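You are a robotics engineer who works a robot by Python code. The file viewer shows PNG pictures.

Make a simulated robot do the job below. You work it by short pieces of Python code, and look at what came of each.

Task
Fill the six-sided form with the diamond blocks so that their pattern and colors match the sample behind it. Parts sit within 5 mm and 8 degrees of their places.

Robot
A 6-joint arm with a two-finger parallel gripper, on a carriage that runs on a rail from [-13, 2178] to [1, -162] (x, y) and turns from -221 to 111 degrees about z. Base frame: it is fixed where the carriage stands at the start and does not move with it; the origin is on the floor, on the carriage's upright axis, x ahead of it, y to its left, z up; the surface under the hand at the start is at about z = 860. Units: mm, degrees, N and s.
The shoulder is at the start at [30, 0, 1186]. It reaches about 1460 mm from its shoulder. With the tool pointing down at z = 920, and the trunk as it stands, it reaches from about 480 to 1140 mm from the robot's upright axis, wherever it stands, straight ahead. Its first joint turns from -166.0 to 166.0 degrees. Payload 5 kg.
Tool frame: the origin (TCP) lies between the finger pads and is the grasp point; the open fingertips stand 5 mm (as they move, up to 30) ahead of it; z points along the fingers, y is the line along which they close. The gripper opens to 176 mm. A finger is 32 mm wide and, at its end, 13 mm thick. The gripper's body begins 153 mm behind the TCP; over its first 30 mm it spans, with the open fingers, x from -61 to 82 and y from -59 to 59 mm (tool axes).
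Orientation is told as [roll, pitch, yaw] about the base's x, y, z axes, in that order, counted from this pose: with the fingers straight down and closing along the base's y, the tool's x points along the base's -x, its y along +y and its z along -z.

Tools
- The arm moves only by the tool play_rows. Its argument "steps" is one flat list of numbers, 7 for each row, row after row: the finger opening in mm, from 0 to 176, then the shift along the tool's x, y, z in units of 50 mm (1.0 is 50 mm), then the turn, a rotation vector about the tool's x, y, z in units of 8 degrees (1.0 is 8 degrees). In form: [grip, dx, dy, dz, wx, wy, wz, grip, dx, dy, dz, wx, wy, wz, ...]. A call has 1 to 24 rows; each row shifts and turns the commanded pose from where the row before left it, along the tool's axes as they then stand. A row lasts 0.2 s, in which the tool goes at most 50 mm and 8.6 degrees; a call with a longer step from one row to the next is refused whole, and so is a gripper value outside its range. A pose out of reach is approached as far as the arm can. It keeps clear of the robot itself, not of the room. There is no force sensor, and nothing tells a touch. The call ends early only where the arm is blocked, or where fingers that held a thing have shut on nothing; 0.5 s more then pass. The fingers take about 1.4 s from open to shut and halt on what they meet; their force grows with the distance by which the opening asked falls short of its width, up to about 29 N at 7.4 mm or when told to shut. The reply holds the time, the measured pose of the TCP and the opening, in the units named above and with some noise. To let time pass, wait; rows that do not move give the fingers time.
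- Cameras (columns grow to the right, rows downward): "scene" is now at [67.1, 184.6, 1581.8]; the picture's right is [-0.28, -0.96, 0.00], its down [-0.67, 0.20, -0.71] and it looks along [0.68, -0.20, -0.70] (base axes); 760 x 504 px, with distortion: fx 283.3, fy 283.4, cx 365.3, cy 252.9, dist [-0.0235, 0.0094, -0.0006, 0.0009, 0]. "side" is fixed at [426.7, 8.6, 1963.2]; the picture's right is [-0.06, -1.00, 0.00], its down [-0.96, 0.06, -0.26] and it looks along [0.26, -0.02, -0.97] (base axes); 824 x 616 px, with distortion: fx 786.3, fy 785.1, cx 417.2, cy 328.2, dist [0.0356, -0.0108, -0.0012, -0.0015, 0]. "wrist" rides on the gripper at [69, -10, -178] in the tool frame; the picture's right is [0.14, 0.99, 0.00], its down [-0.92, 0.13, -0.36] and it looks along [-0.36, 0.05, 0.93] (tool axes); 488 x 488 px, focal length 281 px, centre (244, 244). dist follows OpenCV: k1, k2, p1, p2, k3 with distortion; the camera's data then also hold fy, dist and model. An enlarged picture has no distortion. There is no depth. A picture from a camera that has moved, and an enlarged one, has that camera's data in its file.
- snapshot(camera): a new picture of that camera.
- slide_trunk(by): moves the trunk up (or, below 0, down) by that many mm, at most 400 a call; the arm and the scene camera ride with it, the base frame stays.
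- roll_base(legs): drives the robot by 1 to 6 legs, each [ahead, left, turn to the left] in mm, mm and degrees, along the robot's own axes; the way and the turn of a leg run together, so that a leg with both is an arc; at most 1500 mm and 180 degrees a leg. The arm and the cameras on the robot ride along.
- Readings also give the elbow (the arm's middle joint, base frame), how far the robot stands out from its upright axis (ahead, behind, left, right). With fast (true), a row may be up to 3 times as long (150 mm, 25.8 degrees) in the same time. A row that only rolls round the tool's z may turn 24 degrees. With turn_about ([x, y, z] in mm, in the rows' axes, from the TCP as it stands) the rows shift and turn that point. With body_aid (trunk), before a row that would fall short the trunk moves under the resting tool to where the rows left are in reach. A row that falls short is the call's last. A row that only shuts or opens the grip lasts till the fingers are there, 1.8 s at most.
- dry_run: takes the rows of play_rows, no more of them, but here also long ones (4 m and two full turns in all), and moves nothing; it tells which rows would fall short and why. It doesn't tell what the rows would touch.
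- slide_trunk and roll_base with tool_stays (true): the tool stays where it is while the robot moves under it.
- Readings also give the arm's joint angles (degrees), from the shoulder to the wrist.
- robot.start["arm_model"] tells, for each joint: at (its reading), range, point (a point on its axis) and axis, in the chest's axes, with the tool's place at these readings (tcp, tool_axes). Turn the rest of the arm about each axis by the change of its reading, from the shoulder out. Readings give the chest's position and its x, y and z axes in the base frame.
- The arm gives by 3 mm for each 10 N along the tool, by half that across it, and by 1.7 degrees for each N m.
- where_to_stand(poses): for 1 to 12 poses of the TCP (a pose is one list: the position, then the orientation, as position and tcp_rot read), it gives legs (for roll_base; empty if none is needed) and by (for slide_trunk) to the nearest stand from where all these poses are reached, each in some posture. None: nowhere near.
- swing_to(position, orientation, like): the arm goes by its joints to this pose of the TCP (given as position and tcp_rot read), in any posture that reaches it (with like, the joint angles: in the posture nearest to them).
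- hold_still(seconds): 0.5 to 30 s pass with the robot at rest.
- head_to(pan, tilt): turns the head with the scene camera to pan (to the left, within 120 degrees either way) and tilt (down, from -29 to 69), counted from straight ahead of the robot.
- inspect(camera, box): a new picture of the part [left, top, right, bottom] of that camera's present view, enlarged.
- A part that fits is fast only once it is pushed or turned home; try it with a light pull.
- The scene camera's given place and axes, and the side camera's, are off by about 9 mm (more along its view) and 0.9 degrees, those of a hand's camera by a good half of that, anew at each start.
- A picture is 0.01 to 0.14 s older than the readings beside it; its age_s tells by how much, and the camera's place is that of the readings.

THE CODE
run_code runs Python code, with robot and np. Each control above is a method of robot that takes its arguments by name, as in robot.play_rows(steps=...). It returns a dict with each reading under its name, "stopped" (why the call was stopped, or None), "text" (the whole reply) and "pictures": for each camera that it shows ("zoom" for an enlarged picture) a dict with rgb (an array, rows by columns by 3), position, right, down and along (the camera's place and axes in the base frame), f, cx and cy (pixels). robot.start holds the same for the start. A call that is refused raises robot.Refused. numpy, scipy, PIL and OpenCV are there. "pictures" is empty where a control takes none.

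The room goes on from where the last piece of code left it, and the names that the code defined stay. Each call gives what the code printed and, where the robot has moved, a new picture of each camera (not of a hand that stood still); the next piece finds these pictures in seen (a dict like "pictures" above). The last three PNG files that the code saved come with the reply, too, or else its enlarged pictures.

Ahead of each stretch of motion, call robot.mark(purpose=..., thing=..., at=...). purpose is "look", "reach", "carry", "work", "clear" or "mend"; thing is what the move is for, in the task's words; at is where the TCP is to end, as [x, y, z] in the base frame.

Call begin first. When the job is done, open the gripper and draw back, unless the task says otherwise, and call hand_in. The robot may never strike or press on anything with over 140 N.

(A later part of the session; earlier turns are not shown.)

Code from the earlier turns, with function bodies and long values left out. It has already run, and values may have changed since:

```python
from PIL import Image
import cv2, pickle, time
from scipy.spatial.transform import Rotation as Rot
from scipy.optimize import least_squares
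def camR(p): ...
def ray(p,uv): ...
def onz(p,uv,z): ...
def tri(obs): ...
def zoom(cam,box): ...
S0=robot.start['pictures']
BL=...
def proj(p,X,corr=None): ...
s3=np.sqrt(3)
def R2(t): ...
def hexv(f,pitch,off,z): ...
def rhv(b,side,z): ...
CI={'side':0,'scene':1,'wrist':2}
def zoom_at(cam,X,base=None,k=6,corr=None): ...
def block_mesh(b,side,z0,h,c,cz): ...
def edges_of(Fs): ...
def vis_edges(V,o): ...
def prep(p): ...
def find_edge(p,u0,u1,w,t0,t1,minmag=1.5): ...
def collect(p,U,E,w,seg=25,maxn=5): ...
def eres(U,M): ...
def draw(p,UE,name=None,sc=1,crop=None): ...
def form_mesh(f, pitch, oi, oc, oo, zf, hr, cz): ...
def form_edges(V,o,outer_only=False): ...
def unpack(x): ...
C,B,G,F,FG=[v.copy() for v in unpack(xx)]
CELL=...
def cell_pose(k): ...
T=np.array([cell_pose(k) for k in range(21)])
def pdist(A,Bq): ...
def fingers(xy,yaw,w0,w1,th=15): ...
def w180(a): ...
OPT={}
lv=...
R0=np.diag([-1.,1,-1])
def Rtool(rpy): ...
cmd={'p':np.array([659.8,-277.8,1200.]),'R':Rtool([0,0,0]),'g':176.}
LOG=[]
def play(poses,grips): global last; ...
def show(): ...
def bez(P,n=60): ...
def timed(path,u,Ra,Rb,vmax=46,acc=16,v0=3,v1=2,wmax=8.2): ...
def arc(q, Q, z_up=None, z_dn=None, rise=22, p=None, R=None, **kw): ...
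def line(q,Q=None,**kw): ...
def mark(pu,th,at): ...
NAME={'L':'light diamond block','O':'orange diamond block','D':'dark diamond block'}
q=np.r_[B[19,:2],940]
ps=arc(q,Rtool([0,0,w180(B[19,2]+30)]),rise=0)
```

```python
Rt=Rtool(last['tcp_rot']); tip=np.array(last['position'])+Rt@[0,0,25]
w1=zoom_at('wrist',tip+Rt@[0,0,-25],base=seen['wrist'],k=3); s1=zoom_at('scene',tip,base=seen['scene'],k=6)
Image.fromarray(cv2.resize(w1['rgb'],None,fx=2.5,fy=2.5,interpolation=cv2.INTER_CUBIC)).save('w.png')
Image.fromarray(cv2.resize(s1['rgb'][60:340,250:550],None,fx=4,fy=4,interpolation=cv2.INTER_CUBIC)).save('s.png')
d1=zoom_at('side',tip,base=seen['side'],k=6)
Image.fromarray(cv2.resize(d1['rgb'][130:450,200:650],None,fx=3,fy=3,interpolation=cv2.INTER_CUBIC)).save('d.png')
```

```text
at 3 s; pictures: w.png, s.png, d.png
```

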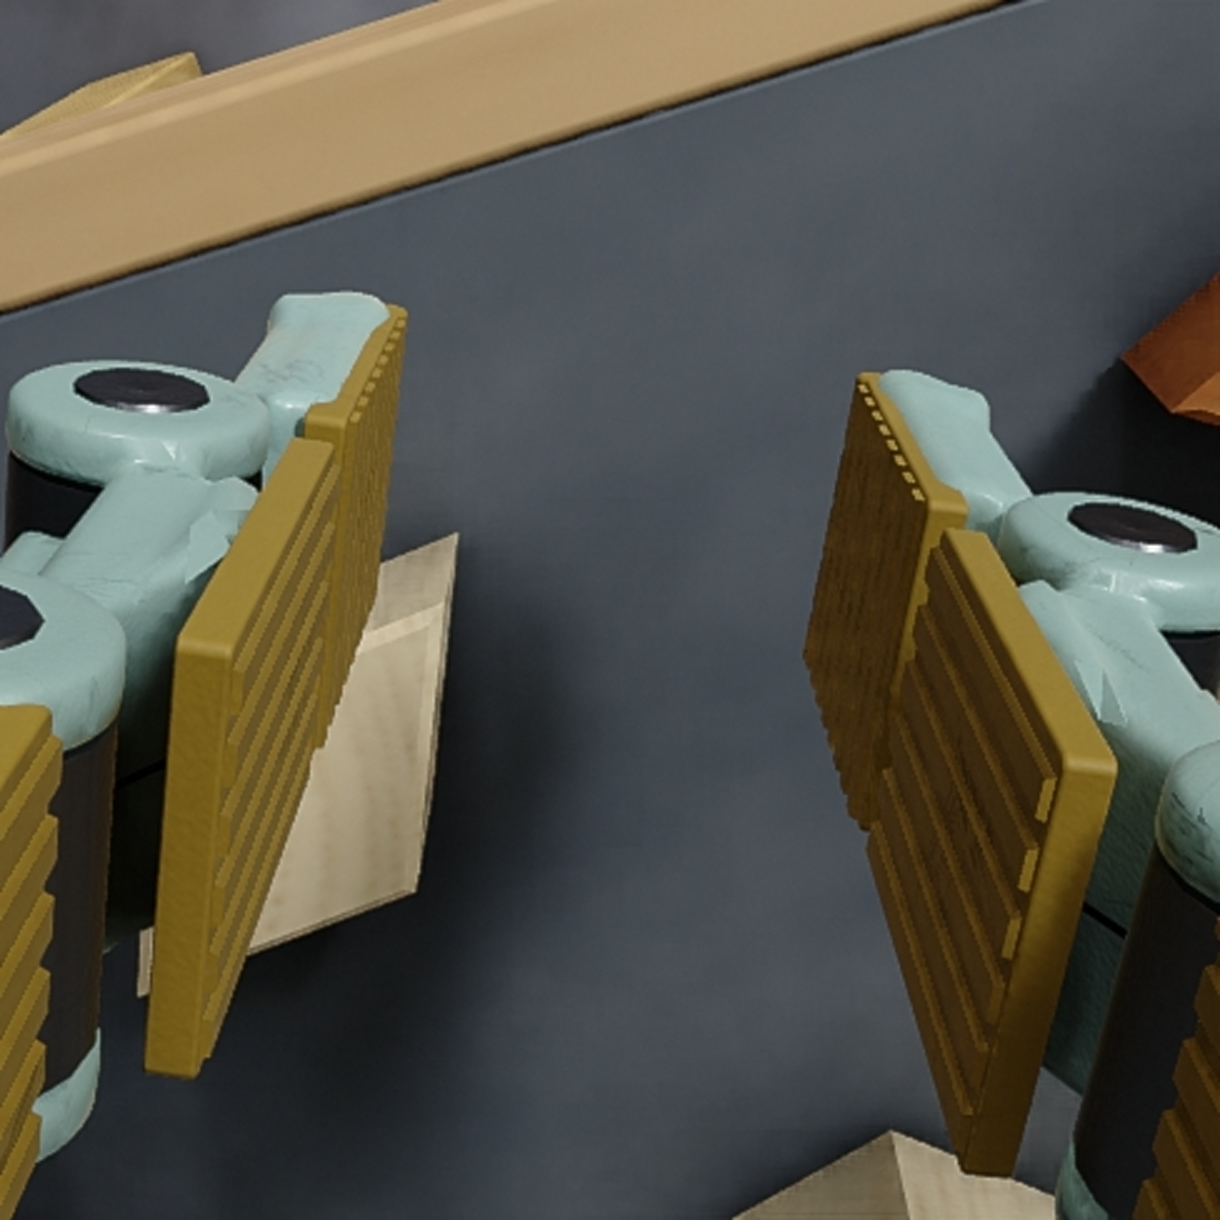

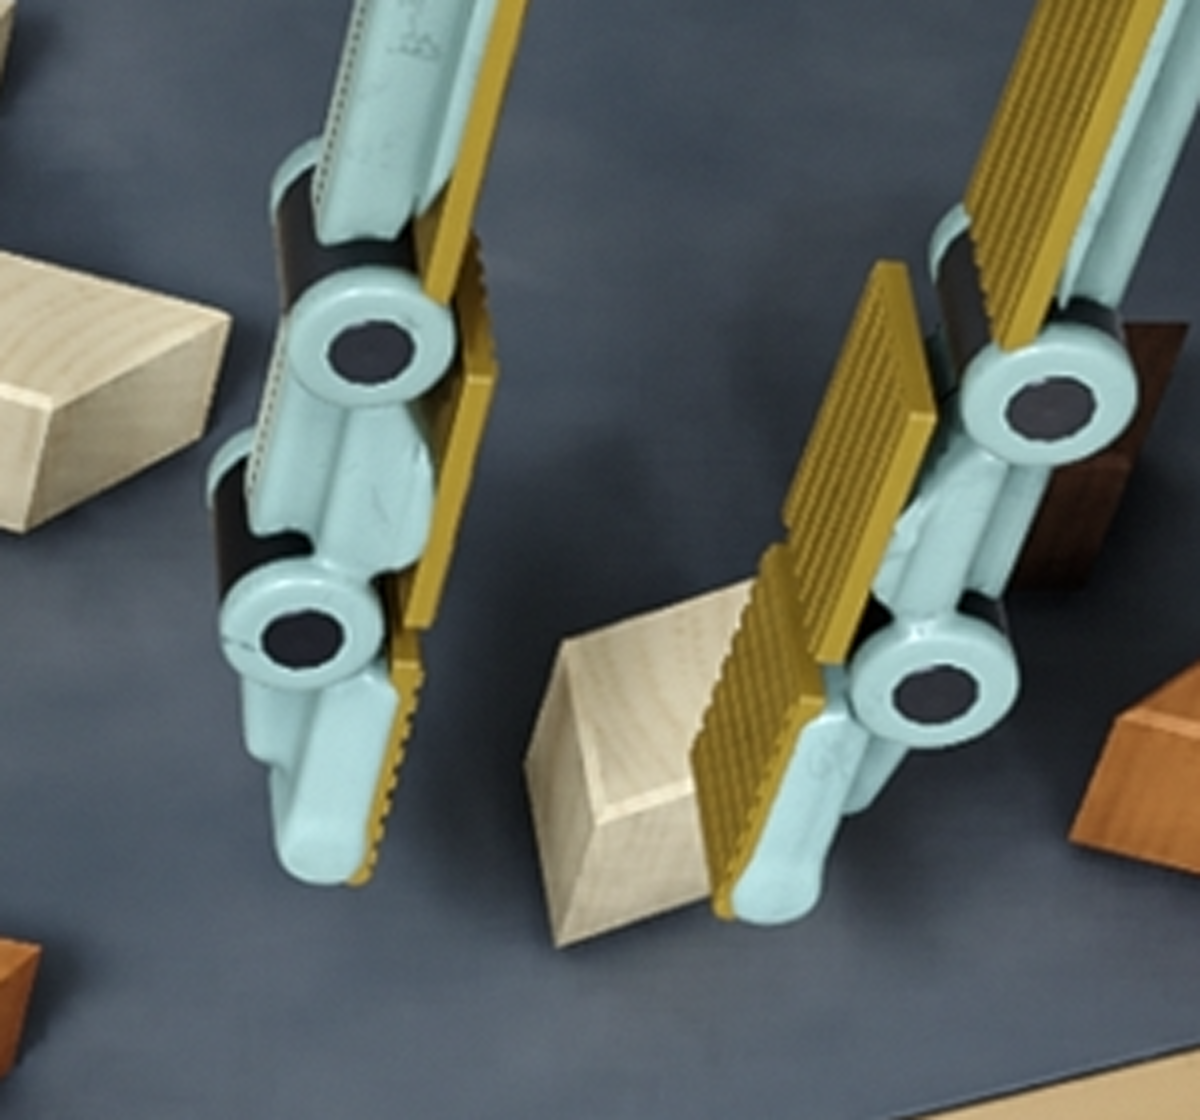

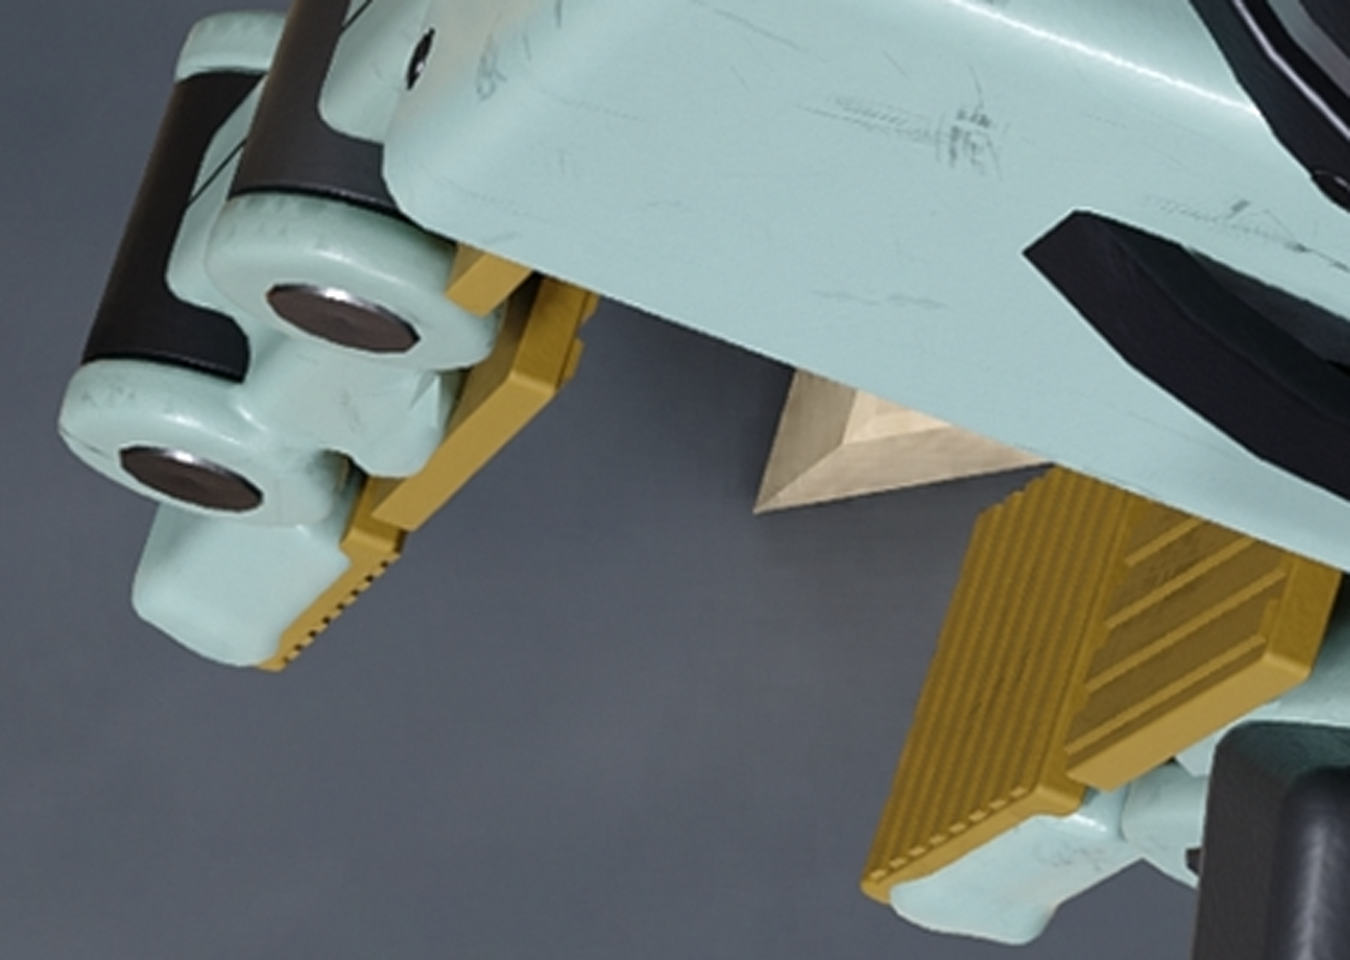

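```python
from scipy.spatial import ConvexHull
SIDE,ZT,HB=39.1,862.7,26.2
BV=block_mesh(np.zeros(3),39.17,0,26.3,1.5,1.55)
X=np.c_[B[:,:2],np.full(21,ZT),np.zeros((21,2)),B[:,2]]
def bR(x): return Rot.from_rotvec(np.radians([x[3],x[4],0])).as_matrix()@Rot.from_euler('z',x[5],degrees=True).as_matrix()
def bverts(x): return BV@bR(x).T+x[:3]
def hull(V):
    e=ConvexHull(V).equations; _,k=np.unique(e.round(3),axis=0,return_index=True); return e[k]
def boxv(x,y,z): return np.array([(a,b,c) for a in x for b in y for c in z],float)
def hand_hulls(p,R,w):
    Hs=[boxv((-70,52),(-75,75),(-260,-150))]
    for s in (1,-1):
        Hs+=[boxv((-18.5,18.5),(s*(w/2-.5),s*(w/2+18)),(-10,32)),boxv((-23,23),(s*(w/2+1),s*(w/2+32)),(-70,3)),np.vstack([boxv((-22,22),(s*(w/2+4),s*(w/2+32)),(-55,)),boxv((-22,22),(s*22,s*62),(-155,))])]
    return [hull(V@R.T+p) for V in Hs]
def hidden(P,o,hulls,eps=0.15):
    hid=np.zeros(len(P),bool); D=o-P
    for e in hulls:
        a=P@e[:,:3].T+e[:,3]+eps; b=D@e[:,:3].T; b=np.where(abs(b)<1e-9,1e-9,b); t=-a/b
        t0=np.maximum(np.where(b<0,t,-1e9).max(1),0); t1=np.minimum(np.where(b>0,t,1e9).min(1),.9)
        hid|=t0<t1
    return hid
def campose(p,c):
    R=camR(p); return np.array(p['position'])+R.T@c[:3], Rot.from_rotvec(np.radians(c[3:])).as_matrix().T@R
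def fixed(p,c):
    o,R=campose(p,c); q=dict(p); q.update(position=o,right=R[0],down=R[1],along=R[2]); return q
def samples(p,c,V,E,hulls,segmm=7):
    o,_=campose(p,c); U=proj(p,V,c); H,W=p['rgb'].shape[:2]; out=[]
    if U[:,0].max()<0 or U[:,1].max()<0 or U[:,0].min()>W or U[:,1].min()>H: return U,[]
    for i,j in E:
        L=np.linalg.norm(U[i]-U[j]); Lm=np.linalg.norm(V[i]-V[j])
        if L<8 or Lm<8: continue
        m=int(max(1,min(Lm//segmm,L//10))); e=min(.12,4/Lm); T_=np.linspace(e,1-e,m+1)
        out+=[(i,j,T_[k],T_[k+1]) for k in range(m)]
    if not out: return U,[]
    A=np.array([V[i]+(V[j]-V[i])*t for i,j,a,b in out for t in (a,b)])
    h=hidden(A,o,hulls).reshape(-1,2).any(1)
    return U,[s for s,hh in zip(out,h) if not hh]
def scene_hulls(X_,hand):
    VF=form_mesh(F,*FG); Hb={i:hull(bverts(X_[i])) for i in range(21)}
    Hf=[hull(VF[[6*l+m for l in range(5) for m in (i,(i+1)%6)]]) for i in range(6)]
    return VF,Hb,Hf,(hand_hulls(*hand) if hand else [])
def fit(views,C0,free={},hand=None,wins=(2.5,1.4,.8,.5),skip=(),csig=None,X0=None,verbose=True):
    # views: cam -> pictures; free: block -> 6 prior sigmas (0 = fixed)
    X_=(X if X0 is None else X0).copy(); Xp=X_.copy(); cams=list(views); Cc={c:C0[c].copy() for c in cams}
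    csig=csig or {'wrist':np.array([3,3,3,.5,.5,.5]),'scene':np.array([.5,.5,.5,.03,.03,.03]),'side':np.array([.02,.02,.02,.002,.002,.002])}
    for wmm in wins:
        VF,Hb,Hf,Hh=scene_hulls(X_,hand); M=[]
        for ci,c in enumerate(cams):
            for p in views[c]:
                o,_=campose(p,Cc[c])
                for ob in range(-1,21):
                    if ob in skip: continue
                    if ob<0: V=VF;L=VF;E=form_edges(VF,o); hs=Hf+Hh+[Hb[j] for j in Hb if np.linalg.norm(X_[j,:2]-F[:2])<190]
                    else:
                        V=bverts(X_[ob]); L=BV if ob in free else V; E=[e for e,_ in vis_edges(V,o)]
                        hs=Hh+[Hb[j] for j in Hb if j!=ob and np.linalg.norm(X_[j,:2]-X_[ob,:2])<110]+(Hf if np.linalg.norm(X_[ob,:2]-F[:2])<170 else [])
                    if ((V-o)@p['along']).min()<50: continue
                    U,S=samples(p,Cc[c],V,E,hs); sc=p['f']/((V.mean(0)-o)@p['along'])
                    for i,j,t0,t1 in S:
                        r=find_edge(p,U[i],U[j],max(1.5,wmm*sc),t0,t1)
                        if r is not None: M.append(np.r_[ci,ob,L[i],L[j],(r[0]+.5-[p['cx'],p['cy']])/p['f'],p['f']])
        M=np.array(M); fk=list(free); fm=[np.array(free[k])>0 for k in fk]
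        def un(x):
            Cq={c:x[6*i:6*i+6] for i,c in enumerate(cams)}; Xq=X_.copy(); n=6*len(cams)
            for k,m in zip(fk,fm): Xq[k,m]=x[n:n+m.sum()]; n+=m.sum()
            return Cq,Xq
        def res(x):
            Cq,Xq=un(x); A=M[:,2:5].copy(); Bq=M[:,5:8].copy()
            for k in fk:
                m=M[:,1]==k; R=bR(Xq[k]); A[m]=A[m]@R.T+Xq[k,:3]; Bq[m]=Bq[m]@R.T+Xq[k,:3]
            for ci,c in enumerate(cams):
                m=M[:,0]==ci; o,R=campose(views[c][0],Cq[c]); A[m]=(A[m]-o)@R.T; Bq[m]=(Bq[m]-o)@R.T
            l=np.cross(A,Bq); r=((l[:,:2]*M[:,8:10]).sum(1)+l[:,2])/np.linalg.norm(l[:,:2],axis=1)*M[:,10]
            return np.concatenate([r]+[.3*(Cq[c]-C0[c])/csig[c] for c in cams]+[.3*(Xq[k,m]-Xp[k,m])/np.array(free[k])[m] for k,m in zip(fk,fm)])
        x0=np.concatenate([Cc[c] for c in cams]+[X_[k,m] for k,m in zip(fk,fm)])
        s=least_squares(lambda d:res(x0+d),np.zeros(len(x0)),loss='soft_l1' if wmm>.9 else 'cauchy',f_scale=.6,x_scale='jac',max_nfev=30); Cc,X_=un(x0+s.x)
    r=s.fun[:len(M)]; st={}
    for ob in np.unique(M[:,1]).astype(int):
        st[int(ob)]=[(int(m.sum()),round(float(np.median(abs(r[m]))),2)) if m.any() else (0,0) for m in [(M[:,1]==ob)&(M[:,0]==ci) for ci in range(len(cams))]]
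    if verbose: print('fit',cams,{k:v for k,v in st.items() if k<0 or k in free or verbose>1})
    return Cc,X_,st
def handnow(): return (np.array(last['position']),Rtool(last['tcp_rot']),last['grip_width'])
CC={c:C[CI[c]].copy() for c in CI}
views={'wrist':[zoom('wrist',[u,v,u+160,v+160]) for u,v in [(40,190),(240,260),(300,150),(328,230)]]+[w1],'scene':[s1,zoom_at('scene',np.r_[F[:2],880])],'side':[d1,zoom_at('side',np.r_[750,-240,880])]}
Cc,_,st=fit(views,CC,hand=handnow(),skip=(19,),verbose=2); print(Cc)
fw,fs,fd=fixed(w1,Cc['wrist']),fixed(s1,Cc['scene']),fixed(d1,Cc['side'])
uw=lambda u,v:(fw,(u/2.5,v/2.5)); us=lambda u,v:(fs,(250+u/4,60+v/4)); ud=lambda u,v:(fd,(200+u/3,130+v/3))
Pc=tri([uw(458,533),us(559,947),ud(754,513)]); Pd=tri([uw(416,891),us(563,642)]); print(Pc,Pd)
th=np.degrees(np.arctan2(*(Pc-Pd)[1::-1]))-30; print(th)
X[19,5]=th; X[19,:2]=Pc[:2]-R2(th)@[SIDE*s3/2,0]
Cc,X,st=fit(views,Cc,free={19:[3,3,0,0,0,3]},hand=handnow(),wins=(1.2,.8,.5)); print(X[19],B[19])
for nm,ob in [('L tip',[uw(858,378),us(368,882),ud(282,670)]),('R tip',[uw(405,309),us(716,917),ud(864,892)]),('L rear',[uw(932,508),us(421,662),ud(402,538)]),('R rear',[uw(340,422),us(803,698),ud(1047,782)]),('R tip far',[us(692,752),ud(978,517)])]:
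    P=tri(ob); print(nm,P,Rt.T@(P-last['position']))
HE=[(S0['wrist'],C[2].copy(),np.array(robot.start['position']),np.array(robot.start['tcp_rot'])),(seen['wrist'],Cc['wrist'].copy(),np.array(last['position']),np.array(last['tcp_rot']))]
```

```text
fit ['wrist', 'scene', 'side'] {-1: [(66, 0.2), (362, 0.15), (0, 0)], 3: [(0, 0), (29, 0.17), (0, 0)], 4: [(0, 0), (35, 0.12), (0, 0)], 7: [(0, 0), (55, 0.15), (0, 0)], 10: [(0, 0), (46, 1.05), (0, 0)], 11: [(0, 0), (78, 0.23), (0, 0)], 12: [(0, 0), (23, 0.11), (0, 0)], 13: [(0, 0), (60, 0.13), (7, 0.09)], 14: [(0, 0), (98, 0.16), (59, 0.1)], 15: [(0, 0), (46, 0.14), (37, 0.09)], 16: [(57, 0.07), (100, 0.16), (65, 0.13)], 18: [(60, 0.08), (75, 0.13), (21, 0.05)], 20: [(15, 0.13), (49, 0.13), (0, 0)]}
{'wrist': array([-0.  ,  0.08, -3.96, -0.11, -0.27, -0.22]), 'scene': array([-2.41,  4.05, 13.84, -0.2 ,  0.08,  0.69]), 'side': array([-0.31,  2.04, -4.82, -0.  , -0.39,  0.07])}
[ 645.01 -329.83  863.47] [ 680.72 -345.21  888.26]
126.6971271042703
fit ['wrist', 'scene', 'side'] {-1: [(66, 0.16), (362, 0.15), (0, 0)], 19: [(21, 0.1), (30, 0.21), (0, 0)]}
[ 665.66 -357.2   862.7     0.      0.    126.53] [ 633.08 -307.01  125.27]
L tip [ 625.77 -277.31  910.59] [18.66 22.35 28.3 ]
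R tip [ 605.92 -319.48  910.19] [ 18.99 -24.26  28.78]
L rear [ 626.78 -276.    951.56] [ 18.36  23.89 -12.67]
R rear [ 605.87 -321.22  950.84] [ 18.38 -25.93 -11.86]
R tip far [ 633.92 -331.83  912.33] [-11.6  -23.73  26.6 ]
at 3 s; pictures: 087_zoom.png, 088_zoom.png, 089_zoom.png
```

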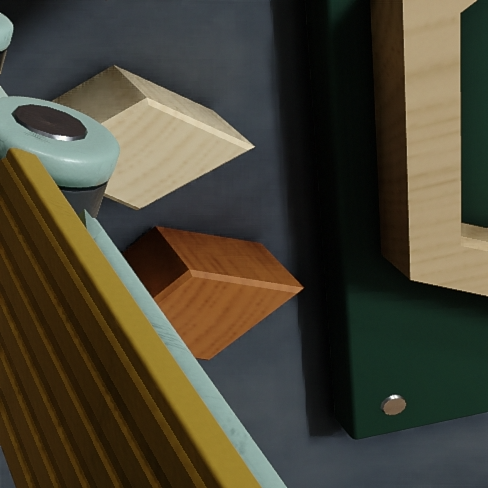

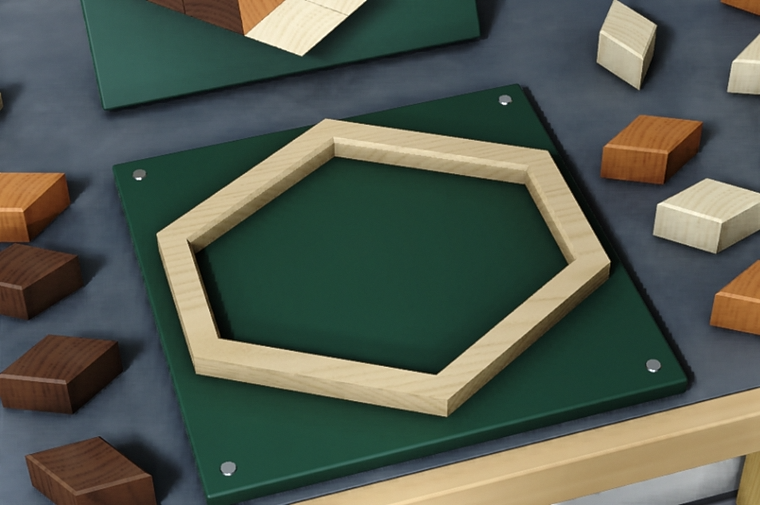

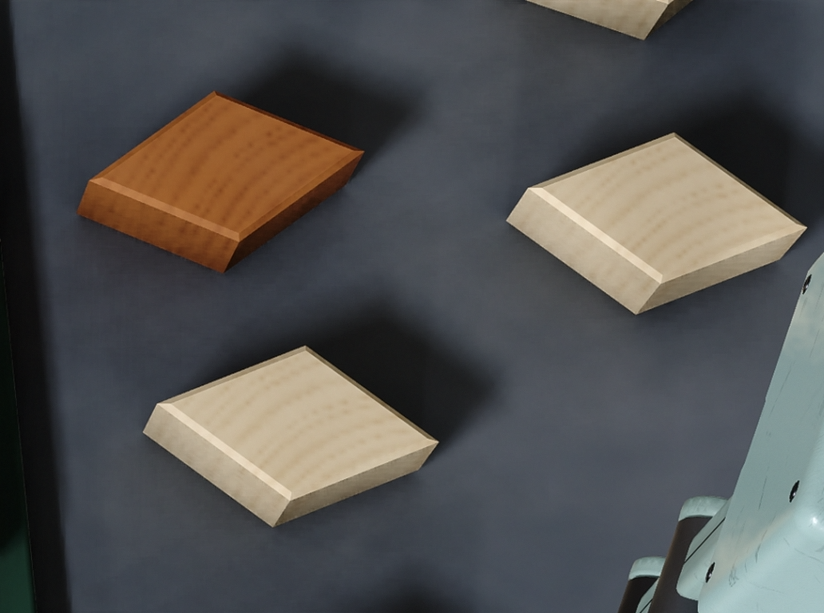

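```python
hp=np.array(last['position'])+Rt@[3.0,-.95,0]; o,Rc=campose(seen['wrist'],Cc['wrist'])
HC_p=Rc@(hp-o); HC_R=Rc@Rt
def hand_model(p,c):
    o,Rc=campose(p,c); return o+Rc.T@HC_p, Rc.T@HC_R
CC.update(Cc); DS=[(hp.copy(),cmd['p']-hp)]; TIP=29.2
q=np.r_[X[19,:2],ZT+HB-9+TIP]+DS[-1][1]; mark('reach',NAME['L'],q)
ps=arc(q,Rtool([0,0,w180(X[19,5]+30)]),z_dn=930,rise=3); print(np.array([p for p,_ in ps]))
play(ps,[46]*len(ps)); show()
```

```text
[[ 637.36 -313.33  941.94]
 [ 648.17 -329.27  942.05]
 [ 661.92 -349.55  938.58]
 [ 668.46 -359.2   926.96]
 [ 668.46 -359.2   915.23]
 [ 668.46 -359.2   910.19]]
t 4.4 cmd [ 668.46 -359.2   910.19] [  0.     0.   -23.47] read [ 669.6 -357.3  910.1] [  0.    0.  -23.3] w 46.1 chest [   0.3    0.7 1186.8]
at 4 s; pictures: scene, wrist, side
```

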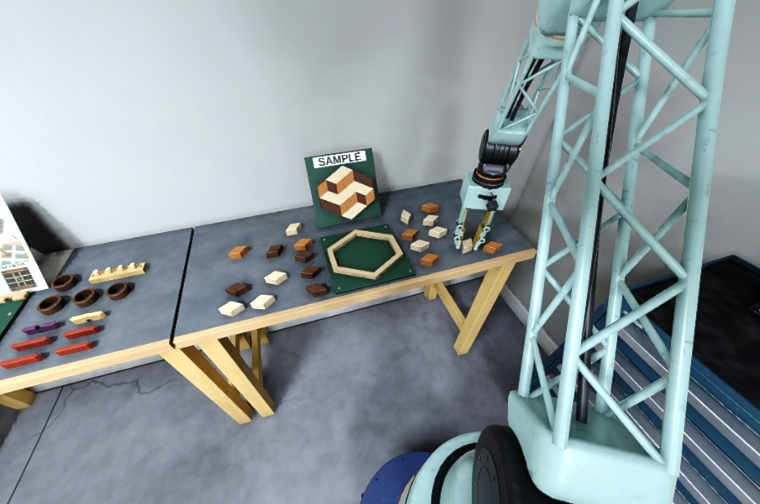

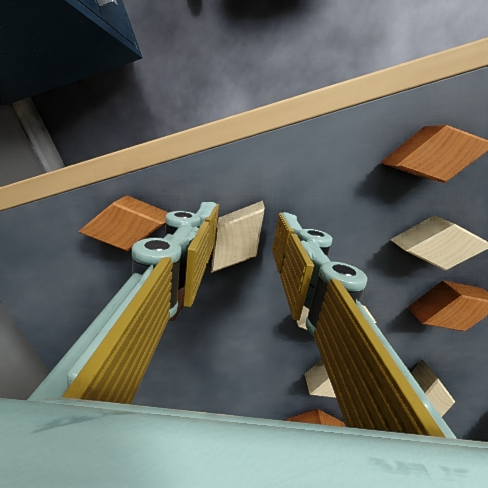

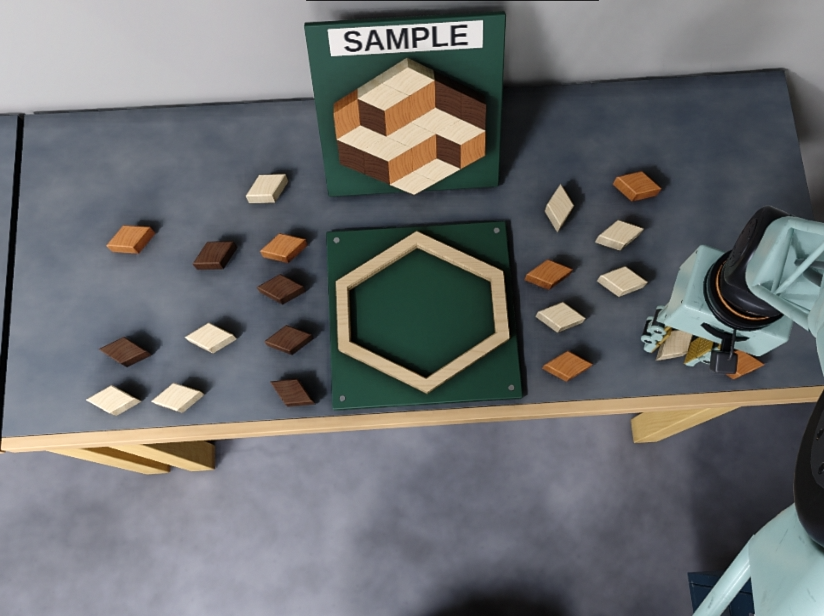

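```python
def grab(side=False):
    p,R,w=handnow(); tip=p+R@[0,0,32]
    v={'wrist':[zoom('wrist',[u,t,u+162,t+162]) for u,t in [(166,155),(4,150),(326,150),(166,0),(10,0),(326,0),(166,300),(326,290),(0,260)]],
       'scene':[zoom_at('scene',tip,corr=CC['scene'])]}
    if side: v['side']=[zoom_at('side',tip)]
    return v
def overlay(views,Cc,X_,ids,name='o.png',at=None):
    ims=[]
    for c in views:
        p=views[c][0]; o,_=campose(p,Cc[c]); UE=[]
        for i in ids:
            V=bverts(X_[i]); UE.append((proj(p,V,Cc[c]),[e for e,_ in vis_edges(V,o)]))
        ctr=bverts(X_[ids[0]]).mean(0) if at is None else at
        r=58*p['f']/((ctr-o)@p['along']); u=proj(p,ctr,Cc[c])[0]; sc=500/(2*r)
        ims.append(cv2.resize(draw(p,UE,sc=sc,crop=(*u,r)),(500,500)))
    Image.fromarray(np.hstack(ims)).save(name)
def eul(R): return Rot.from_matrix(R@R0).as_euler('xyz',degrees=True)
t0=time.time(); views=grab(); print(time.time()-t0)
Cc,X,st=fit(views,CC,free={19:[3,3,0,0,0,3]},hand=handnow(),verbose=2); print(Cc,time.time()-t0)
hp,hR=hand_model(views['wrist'][0],Cc['wrist']); print(X[19],hp,eul(hR),'d',cmd['p']-hp,'read-model',last['position']-hp)
overlay(views,Cc,X,[19])
```

```text
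3.63917875289917
fit ['wrist', 'scene'] {-1: [(0, 0), (1, 0.4)], 11: [(0, 0), (35, 0.22)], 12: [(0, 0), (34, 0.12)], 13: [(0, 0), (47, 0.14)], 14: [(54, 0.07), (46, 0.16)], 15: [(0, 0), (52, 0.14)], 16: [(47, 0.14), (54, 0.17)], 18: [(58, 0.1), (53, 0.11)], 19: [(20, 0.88), (37, 0.64)], 20: [(33, 0.11), (49, 0.15)]}
{'wrist': array([-1.05,  1.2 , -3.54, -0.16, -0.3 , -0.23]), 'scene': array([-2.28,  3.97, 14.04, -0.21,  0.08,  0.67])} 4.646059274673462
[ 665.58 -358.2   862.7     0.      0.    128.49] [ 665.34 -357.18  910.51] [  0.07   0.   -23.45] d [ 3.13 -2.03 -0.31] read-model [ 4.26 -0.12 -0.41]
at 4 s; pictures: o.png
```

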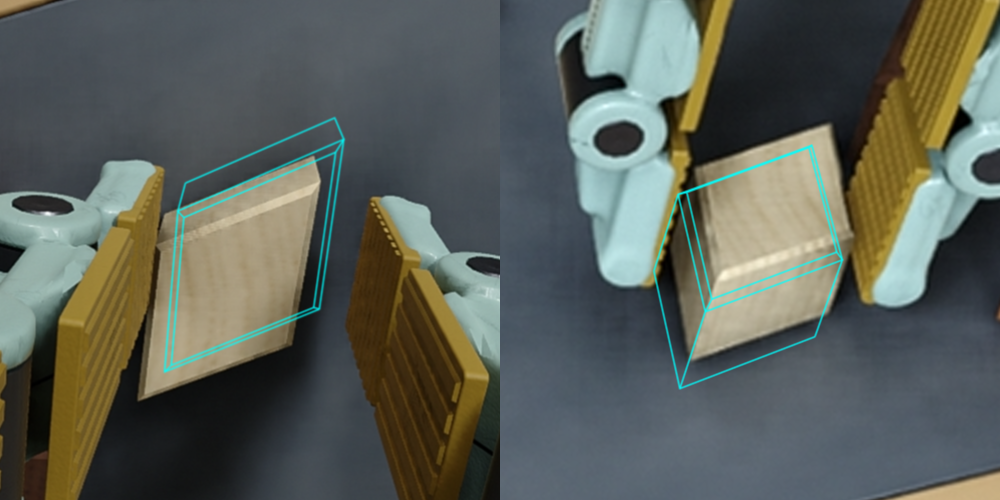

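```python
def coarse(views,Cc,i,X_,rng=12,arng=10,step=1.,hand=None,astep=2):
    gx=np.arange(-rng,rng+.01,step); D=np.stack(np.meshgrid(gx,gx,[0.],indexing='ij'),-1).reshape(-1,3); best=(-1,)
    for da in np.arange(-arng,arng+.1,astep):
        x=X_[i].copy(); x[5]+=da; V=bverts(x); sc=np.zeros(len(D))
        for c in views:
            p=views[c][0]; o,_=campose(p,Cc[c])
            if 'gx' not in p:
                im=cv2.GaussianBlur(prep(p),(0,0),1.2*step); p['gx']=cv2.Sobel(im,cv2.CV_32F,1,0)/8; p['gy']=cv2.Sobel(im,cv2.CV_32F,0,1)/8
            H,W=p['rgb'].shape[:2]; U=proj(p,V,Cc[c])
            for (a_,b_),nv in vis_edges(V,o):
                L=np.linalg.norm(U[a_]-U[b_])
                if nv!=1 or L<15: continue
                n=np.array([U[a_,1]-U[b_,1],U[b_,0]-U[a_,0]])/L; P=V[a_]+np.linspace(.1,.9,9)[:,None]*(V[b_]-V[a_])
                uv=proj(p,(P[None]+D[:,None]).reshape(-1,3),Cc[c]).round().astype(int); u=uv[:,0].clip(0,W-1); v=uv[:,1].clip(0,H-1)
                g=np.linalg.norm(p['gx'][v,u]*n[0]+p['gy'][v,u]*n[1],axis=1)-2*np.linalg.norm(p['gx'][v,u]*n[1]-p['gy'][v,u]*n[0],axis=1)
                sc+=np.sqrt(g.clip(0,25)).reshape(len(D),-1).mean(1)
        k=sc.argmax()
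        if sc[k]>best[0]: x[:3]+=D[k]; best=(sc[k],x)
    return best[1]
X[19]=coarse(views,Cc,19,X); print(X[19])
Cc,X,st=fit(views,Cc,free={19:[3,3,0,0,0,3]},hand=handnow(),wins=(1.2,.8,.5))
hp,hR=hand_model(views['wrist'][0],Cc['wrist']); print(X[19],hp,eul(hR),hR.T@(X[19,:3]-hp))
overlay(views,Cc,X,[19])
```

```text
[ 672.58 -366.2   862.7     0.      0.    126.49]
fit ['wrist', 'scene'] {-1: [(0, 0), (1, 0.42)], 19: [(42, 0.12), (49, 0.11)]}
[ 672.12 -365.91  862.7     0.      0.    126.42] [ 665.34 -357.21  910.48] [  0.09   0.02 -23.45] [-9.7  -5.36 47.77]
at 4 s; pictures: o.png
```

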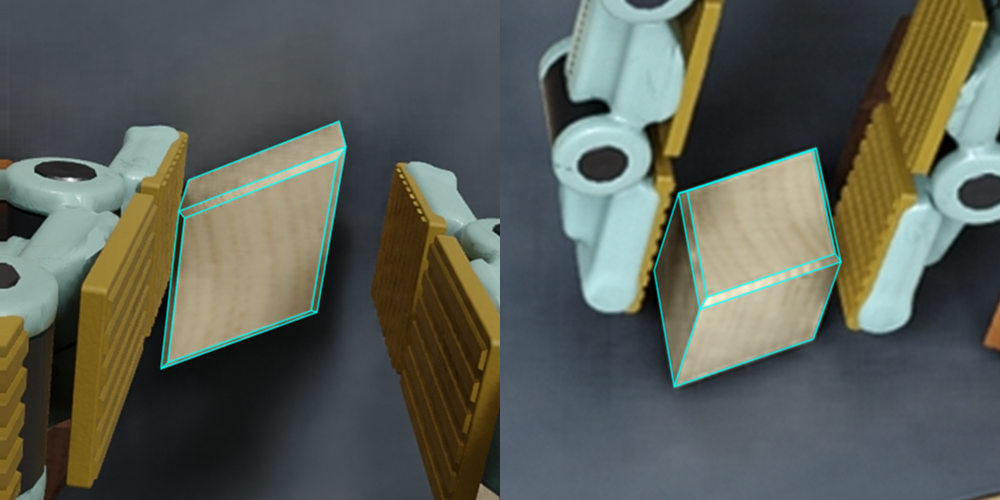

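```python
CC.update(Cc); DS.append((hp.copy(),cmd['p']-hp))
q=np.r_[X[19,:2],ZT+HB-9+TIP]+DS[-1][1]; mark('reach',NAME['L'],q)
ps=line(q); play(ps+[ps[-1]],[46]*len(ps)+[29]); show()
views=grab()
Cc,X,st=fit(views,CC,free={19:[3,3,1,1,1,3]},hand=handnow())
hp,hR=hand_model(views['wrist'][0],Cc['wrist']); print(X[19],hp,eul(hR),hR.T@(X[19,:3]-hp),'d',cmd['p']-hp,Cc)
overlay(views,Cc,X,[19])
```

```text
t 5.8 cmd [ 675.25 -367.9   908.81] [  0.     0.   -23.47] read [ 675.4 -367.2  907.4] [  0.    0.1 -23.5] w 34.1 chest [   0.3    0.7 1186.8]
fit ['wrist', 'scene'] {19: [(45, 0.14), (40, 0.2)]}
[ 672.23 -365.5   862.85   -0.25    0.08  126.45] [ 671.93 -366.09  908.61] [  0.17   0.16 -23.47] [-0.17  0.53 45.76] d [ 3.32 -1.82  0.2 ] {'wrist': array([-0.79, -0.03, -3.35, -0.07, -0.21, -0.23]), 'scene': array([-2.23,  4.04, 14.2 , -0.2 ,  0.08,  0.68])}
at 6 s; pictures: scene, wrist, side, o.png
```

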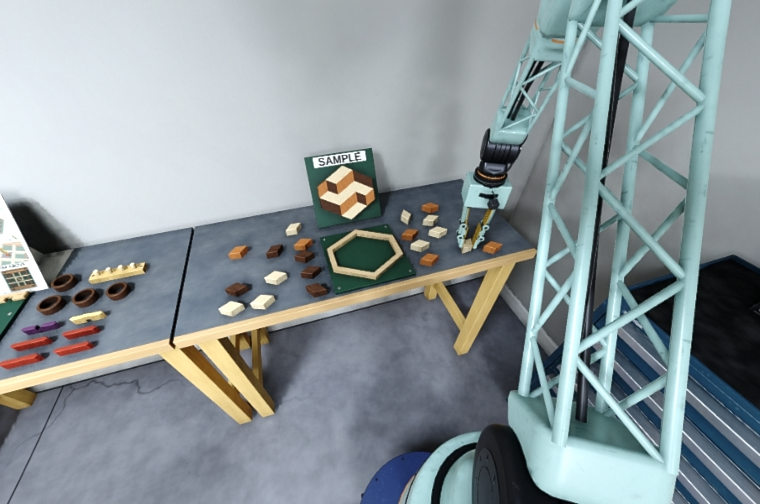

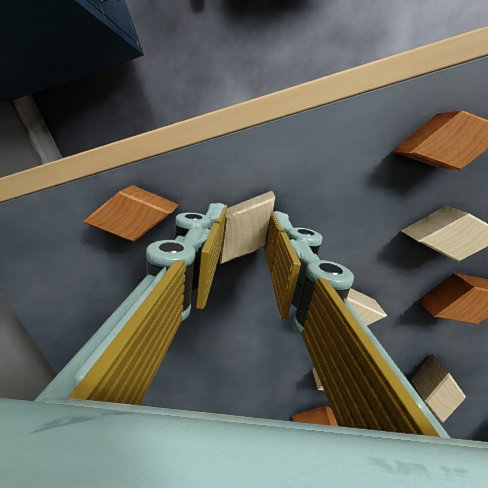

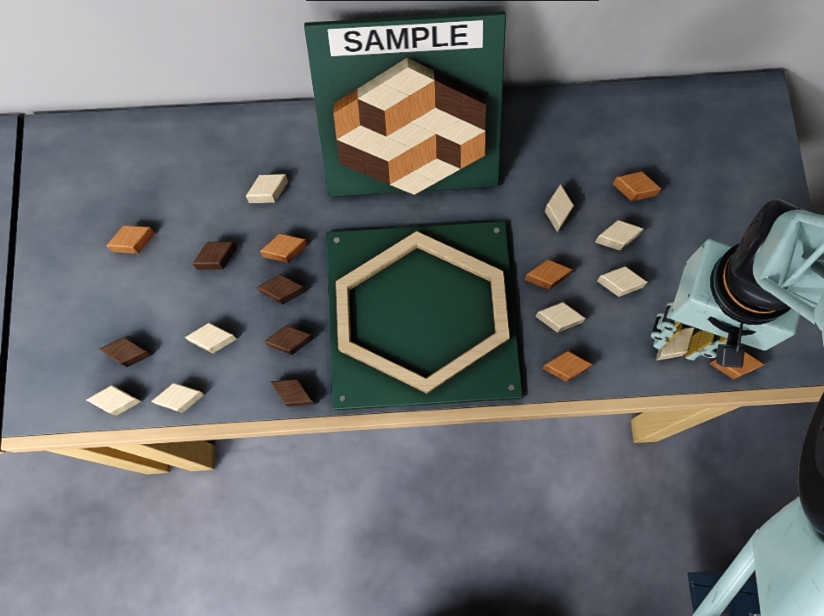

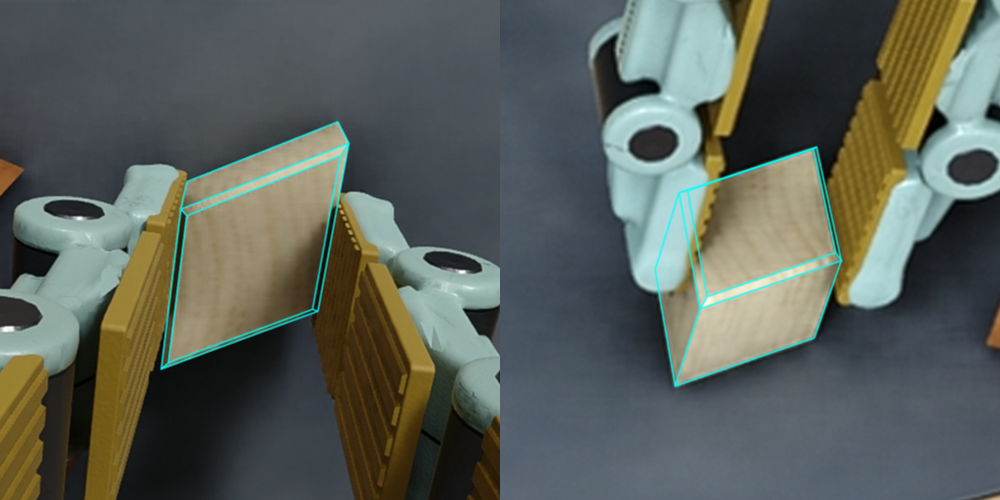

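```python
CC.update(Cc); DS.append((hp.copy(),cmd['p']-hp))
ZF0=FG[4]; DROP=[1,2,3,8,9,10,14,18]; placed={}
JO=[]
TV=[rhv(T[k],FG[0],0)[:,:2] for k in range(21)]; HV=hexv(F,FG[0],FG[1],0)[:,:2]
for k in range(21):
    for e in range(4):
        m=(TV[k][e]+TV[k][(e+1)%4])/2; d=TV[k][(e+1)%4]-TV[k][e]; n=np.array([d[1],-d[0]])/np.linalg.norm(d)
        o=[(j,f) for j in range(21) for f in range(4) if j!=k and np.linalg.norm((TV[j][f]+TV[j][(f+1)%4])/2-m)<1]
        if not o: JO.append((k,e,-1,(HV@n).max(),n))
        elif o[0][0]>k: JO.append((k,e,*o[0],n))
def gaps(P):
    V=[rhv(P[k],SIDE,0)[:,:2] for k in range(21)]
    return np.array([f-V[k][[e,(e+1)%4]]@n if j<0 else (V[j][[(f+1)%4,f]]-V[k][[e,(e+1)%4]])@n for k,e,j,f,n in JO])
JW=np.array([.6 if j<0 else 1.6 if (k in DROP or j in DROP) else 1 for k,e,j,f,n in JO])
def layout():
    P=T.copy()
    for k,i in placed.items(): P[k]=np.r_[X[i,:2],T[k,2]+w180(X[i,5]-T[k,2])]
    fr=[k for k in range(21) if k not in placed]
    def res(x):
        Q=P.copy(); Q[fr]+=x.reshape(-1,3); return np.r_[(gaps(Q)/np.sqrt(JW)[:,None]).ravel(),x[2::3]*.5]
    if fr: P[fr]+=least_squares(res,np.zeros(3*len(fr)),max_nfev=4).x.reshape(-1,3)
    return P
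def cellgaps(P,k): return {(j if kk==k else kk) if j>=0 else 'rim%d'%e:g.round(2).tolist() for (kk,e,j,f,n),g in zip(JO,gaps(P)) if k in (kk,j)}
P=layout(); print((P-T).T); print(cellgaps(P,12),cellgaps(P,2))
def dcorr(q):
    A=np.array([a for a,_ in DS]); D=np.array([d for _,d in DS]); w=1/(1+(np.linalg.norm(A[:,:2]-q[:2],axis=1)/120)**2)
    M=np.vstack([np.c_[np.ones(len(A)),(A-q)[:,:2]]*w[:,None],np.c_[np.zeros(2),np.eye(2)*25]])
    return np.linalg.lstsq(M,np.vstack([D*w[:,None],np.zeros((2,3))]),rcond=None)[0][0]
def cmdhand(): return (cmd['p']-dcorr(cmd['p']),cmd['R'],last['grip_width'])
def carry(i,k,ch):
    global inhand,views,X,hp,hR
    inhand=hR.T@(X[i,:3]-hp); dth=w180(X[i,5]+ch-eul(hR)[2]); tg=layout()[k]
    Q=Rtool([0,0,w180(tg[2]+ch)-dth]); q=np.r_[tg[:2],ZF0+HB+4]-Q@inhand; q+=dcorr(q)
    mark('carry',NAME[BL[i][0]],q-[0,0,23 if k in DROP else HB+4])
    ps=arc(q,Q,z_up=cmd['p'][2]+32,z_dn=q[2]+6,rise=20); play(ps,[cmd['g']]*len(ps)); show()
    X[i]=[*tg[:2],ZF0+HB+4,0,0,tg[2]]
    look_held(i,k)
def look_held(i,k,wins=(2.5,1.4,.8,.5)):
    global views,X,hp,hR,Cc
    views=grab(); fr={j:[.5,.5,0,0,0,1] for j in placed.values()}
    Cc,X,st=fit(views,CC,hand=cmdhand(),skip=(i,),wins=(3,1.5),verbose=False)
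    hp,hR=hand_model(views['wrist'][0],Cc['wrist']); X[i,:3]=hp+hR@inhand; fr[i]=[3,3,3,3,3,3]
    Cc,X,st=fit(views,Cc,free=fr,hand=(hp,hR,last['grip_width']),wins=(1.4,.8,.5),verbose=False)
    hp,hR=hand_model(views['wrist'][0],Cc['wrist']); tg=layout()[k]
    print('fit form',st.get(-1),'held',st.get(i),'bad',{j:v for j,v in st.items() if any(n>12 and m>.45 for n,m in v)})
    print('held',X[i],'err',X[i,:2]-tg[:2],round(w180(X[i,5]-tg[2]),2),'inhand',hR.T@(X[i,:3]-hp),'was',inhand,'d',cmd['p']-hp,'hand rot',eul(hR))
    overlay(views,Cc,X,[i]+list(placed.values()))
carry(19,12,30)
```

```text
[[ 0.19  0.25  0.21  0.32  0.01  0.17 -0.17 -0.01 -0.32 -0.21 -0.25 -0.19  0.38  0.41  0.04 -0.07 -0.    0.07 -0.04 -0.41 -0.38]
 [ 0.33  0.13 -0.06 -0.25 -0.43 -0.33  0.33  0.43  0.25  0.06 -0.13 -0.33  0.02 -0.04  0.24  0.13  0.   -0.13 -0.24  0.04 -0.02]
 [ 0.    0.    0.03  0.02 -0.06 -0.01 -0.01 -0.06  0.02  0.03  0.    0.    0.02  0.02  0.04  0.15  0.18  0.15  0.04  0.02  0.02]]
{3: [0.74, 0.74], 13: [0.49, 0.49], 'rim2': [0.29, 0.3], 'rim3': [0.27, 0.29]} {1: [0.77, 0.75], 13: [0.74, 0.75], 16: [0.79, 0.69], 3: [0.75, 0.76]}
t 8.9 cmd [824.01 -10.07 949.48] [  0.     0.   -59.68] read [823.6  -8.8 949. ] [  0.    0.  -59.9] w 34.1 chest [   0.2    0.7 1186.8]
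fit form [(151, 0.38), (252, 0.12)] held [(45, 0.17), (19, 0.27)] bad {3: [(33, 0.52), (51, 0.1)]}
held [821.63  -8.1  902.56   1.04  -0.29  90.52] err [ 0.07 -0.11] 0.27 inhand [ 0.4   0.88 44.63] was [-0.17  0.53 45.76] d [ 2.97 -1.11  2.3 ] hand rot [  0.07   0.05 -59.86]
at 9 s; pictures: scene, wrist, side, o.png
```

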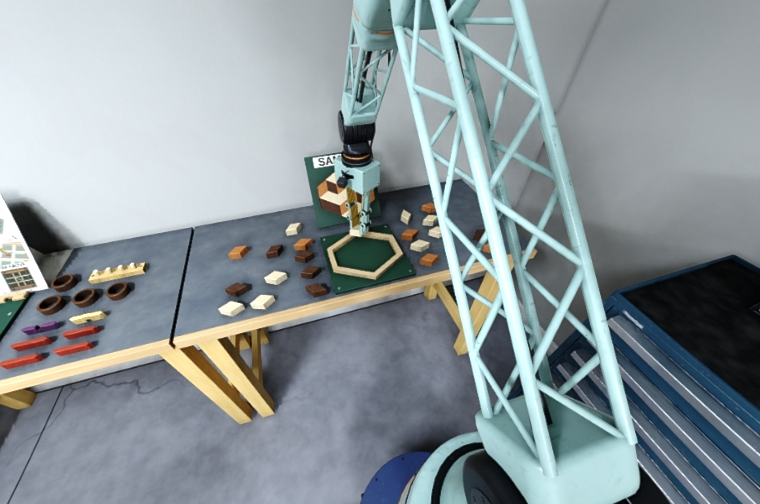

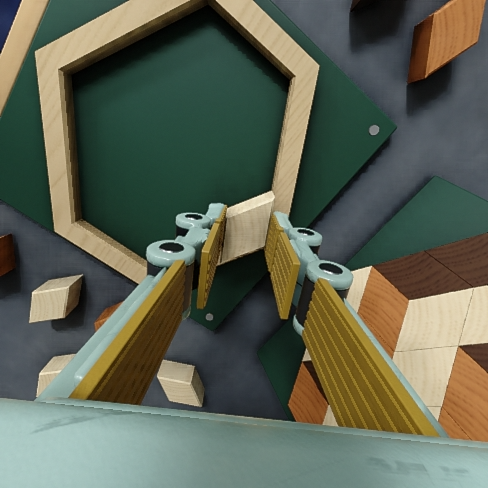

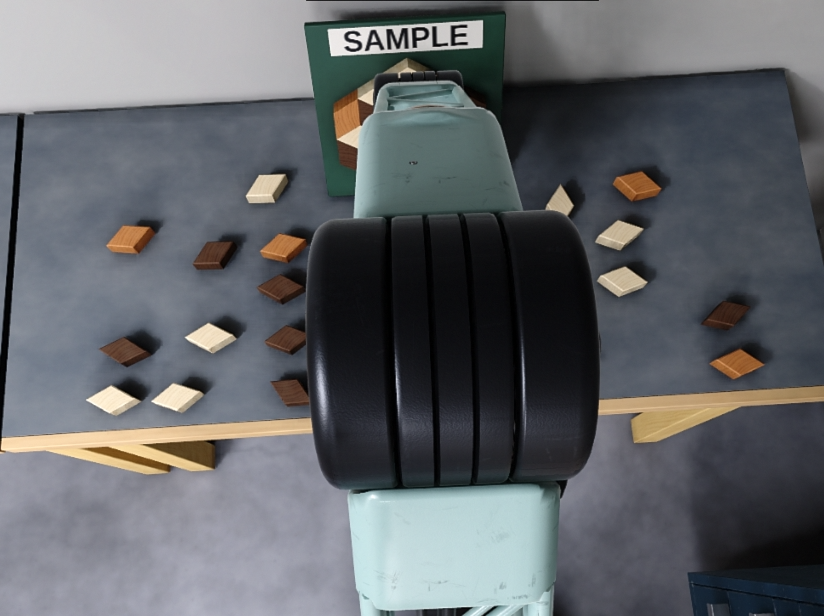

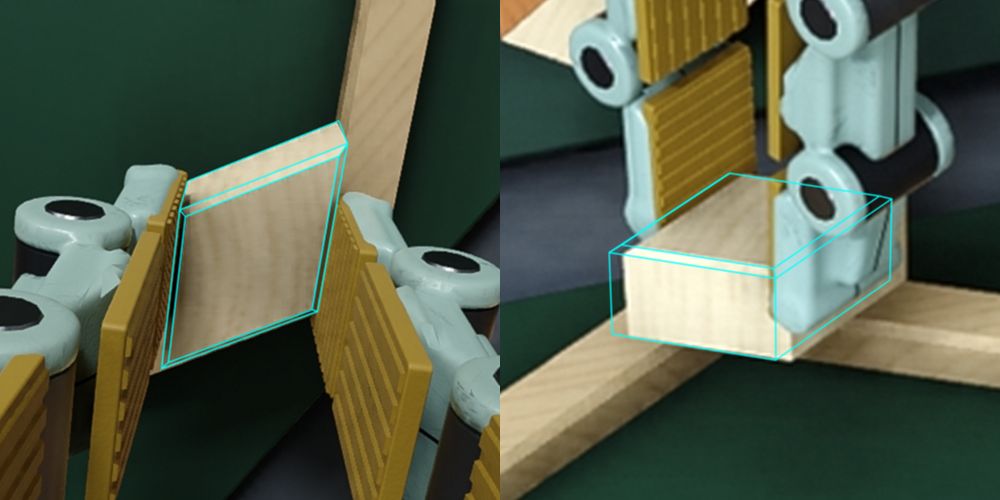

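```python
def coarse_cam(pics,c,X_,hand,skip=(),rng=7):
    VF,Hb,Hf,Hh=scene_hulls(X_,hand); ss=np.arange(-50,50.1,.5); Gs=[];Js=[]
    for p in pics:
        o,_=campose(p,c); img=prep(p); H,W=img.shape[:2]
        for ob in range(-1,21):
            if ob in skip: continue
            if ob<0: V=VF;E=form_edges(VF,o); hs=Hf+Hh+[Hb[j] for j in Hb if np.linalg.norm(X_[j,:2]-F[:2])<190]
            else:
                V=bverts(X_[ob]); E=[e for e,_ in vis_edges(V,o)]; hs=Hh+Hf+[Hb[j] for j in Hb if j!=ob and np.linalg.norm(X_[j,:2]-X_[ob,:2])<110]
            if ((V-o)@p['along']).min()<50: continue
            U,S=samples(p,c,V,E,hs)
            if not S: continue
            dU=[proj(p,V,c+np.eye(6)[k])-U for k in range(3)]
            for i,j,t0,t1 in S:
                d=U[j]-U[i]; n=np.array([-d[1],d[0]])/np.linalg.norm(d); t=(t0+t1)/2; m=U[i]+t*d
                if not(5<m[0]<W-5 and 5<m[1]<H-5): continue
                pts=(U[i]+np.linspace(t0,t1,8)[:,None,None]*d+ss[None,:,None]*n).astype(np.float32)
                pr=cv2.remap(img,pts[...,0],pts[...,1],cv2.INTER_LINEAR,borderMode=cv2.BORDER_REPLICATE).mean(0)
                Gs.append(np.sqrt(np.linalg.norm(np.gradient(pr,axis=0),axis=1))); Js.append([((1-t)*q[i]+t*q[j])@n for q in dU])
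    g=np.arange(-rng,rng+.01,.5); D=np.stack(np.meshgrid(g,g,g[::2],indexing='ij'),-1).reshape(-1,3); sc=np.zeros(len(D))
    for G_,J in zip(Gs,Js): sc+=np.interp(D@J,ss,G_)
    return c+np.r_[D[sc.argmax()],0,0,0]
def register(views,skip=()):
    C0=dict(CC); C0['wrist']=coarse_cam(views['wrist'],CC['wrist'],X,cmdhand(),skip)
    h=hand_model(views['wrist'][0],C0['wrist'])
    Cc,_,st=fit(views,C0,hand=(*h,last['grip_width']),skip=skip,wins=(1.3,.9),verbose=False)
    return Cc
def look_held(i,k,new=True):
    global views,X,hp,hR,Cc,st
    if new: views=grab()
    fr={j:[.5,.5,0,0,0,1] for j in placed.values()}
    Cc=register(views,(i,))
    hp,hR=hand_model(views['wrist'][0],Cc['wrist']); X[i,:3]=hp+hR@inhand; X[i,3:5]=0; fr[i]=[3,3,3,3,3,3]
    Cc,X,st=fit(views,Cc,free=fr,hand=(hp,hR,last['grip_width']),wins=(1.2,.8,.5),verbose=False)
    hp,hR=hand_model(views['wrist'][0],Cc['wrist']); tg=layout()[k]
    print('fit form',st.get(-1),'held',st.get(i),'bad',{j:v for j,v in st.items() if any(n>12 and m>.45 for n,m in v)})
    print('held',X[i],'err',X[i,:2]-tg[:2],round(w180(X[i,5]-tg[2]),2),'inhand',hR.T@(X[i,:3]-hp),'was',inhand,'d',cmd['p']-hp,'hand rot',eul(hR))
    overlay(views,Cc,X,[i]+list(placed.values()))
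look_held(19,12,False); print(Cc,st)
```

```text
fit form [(238, 0.1), (252, 0.12)] held [(42, 0.1), (22, 0.21)] bad {}
held [820.56 -11.54 902.19   0.21   0.38  90.21] err [-0.99 -3.55] -0.04 inhand [-0.06  0.6  45.89] was [-0.17  0.53 45.76] d [3.93 1.8  1.41] hand rot [ -0.03   0.13 -59.87]
{'wrist': array([-3.46,  2.2 , -2.34, -0.09, -0.27, -0.26]), 'scene': array([-2.26,  4.33, 14.01, -0.19,  0.07,  0.69])} {-1: [(238, 0.1), (252, 0.12)], 0: [(0, 0), (22, 0.13)], 3: [(42, 0.07), (51, 0.1)], 4: [(4, 0.21), (56, 0.15)], 7: [(0, 0), (24, 0.21)], 11: [(0, 0), (40, 0.2)], 14: [(0, 0), (49, 0.13)], 16: [(0, 0), (28, 0.13)], 18: [(2, 0.21), (2, 0.07)], 19: [(42, 0.1), (22, 0.21)]}
at 9 s; pictures: o.png
```

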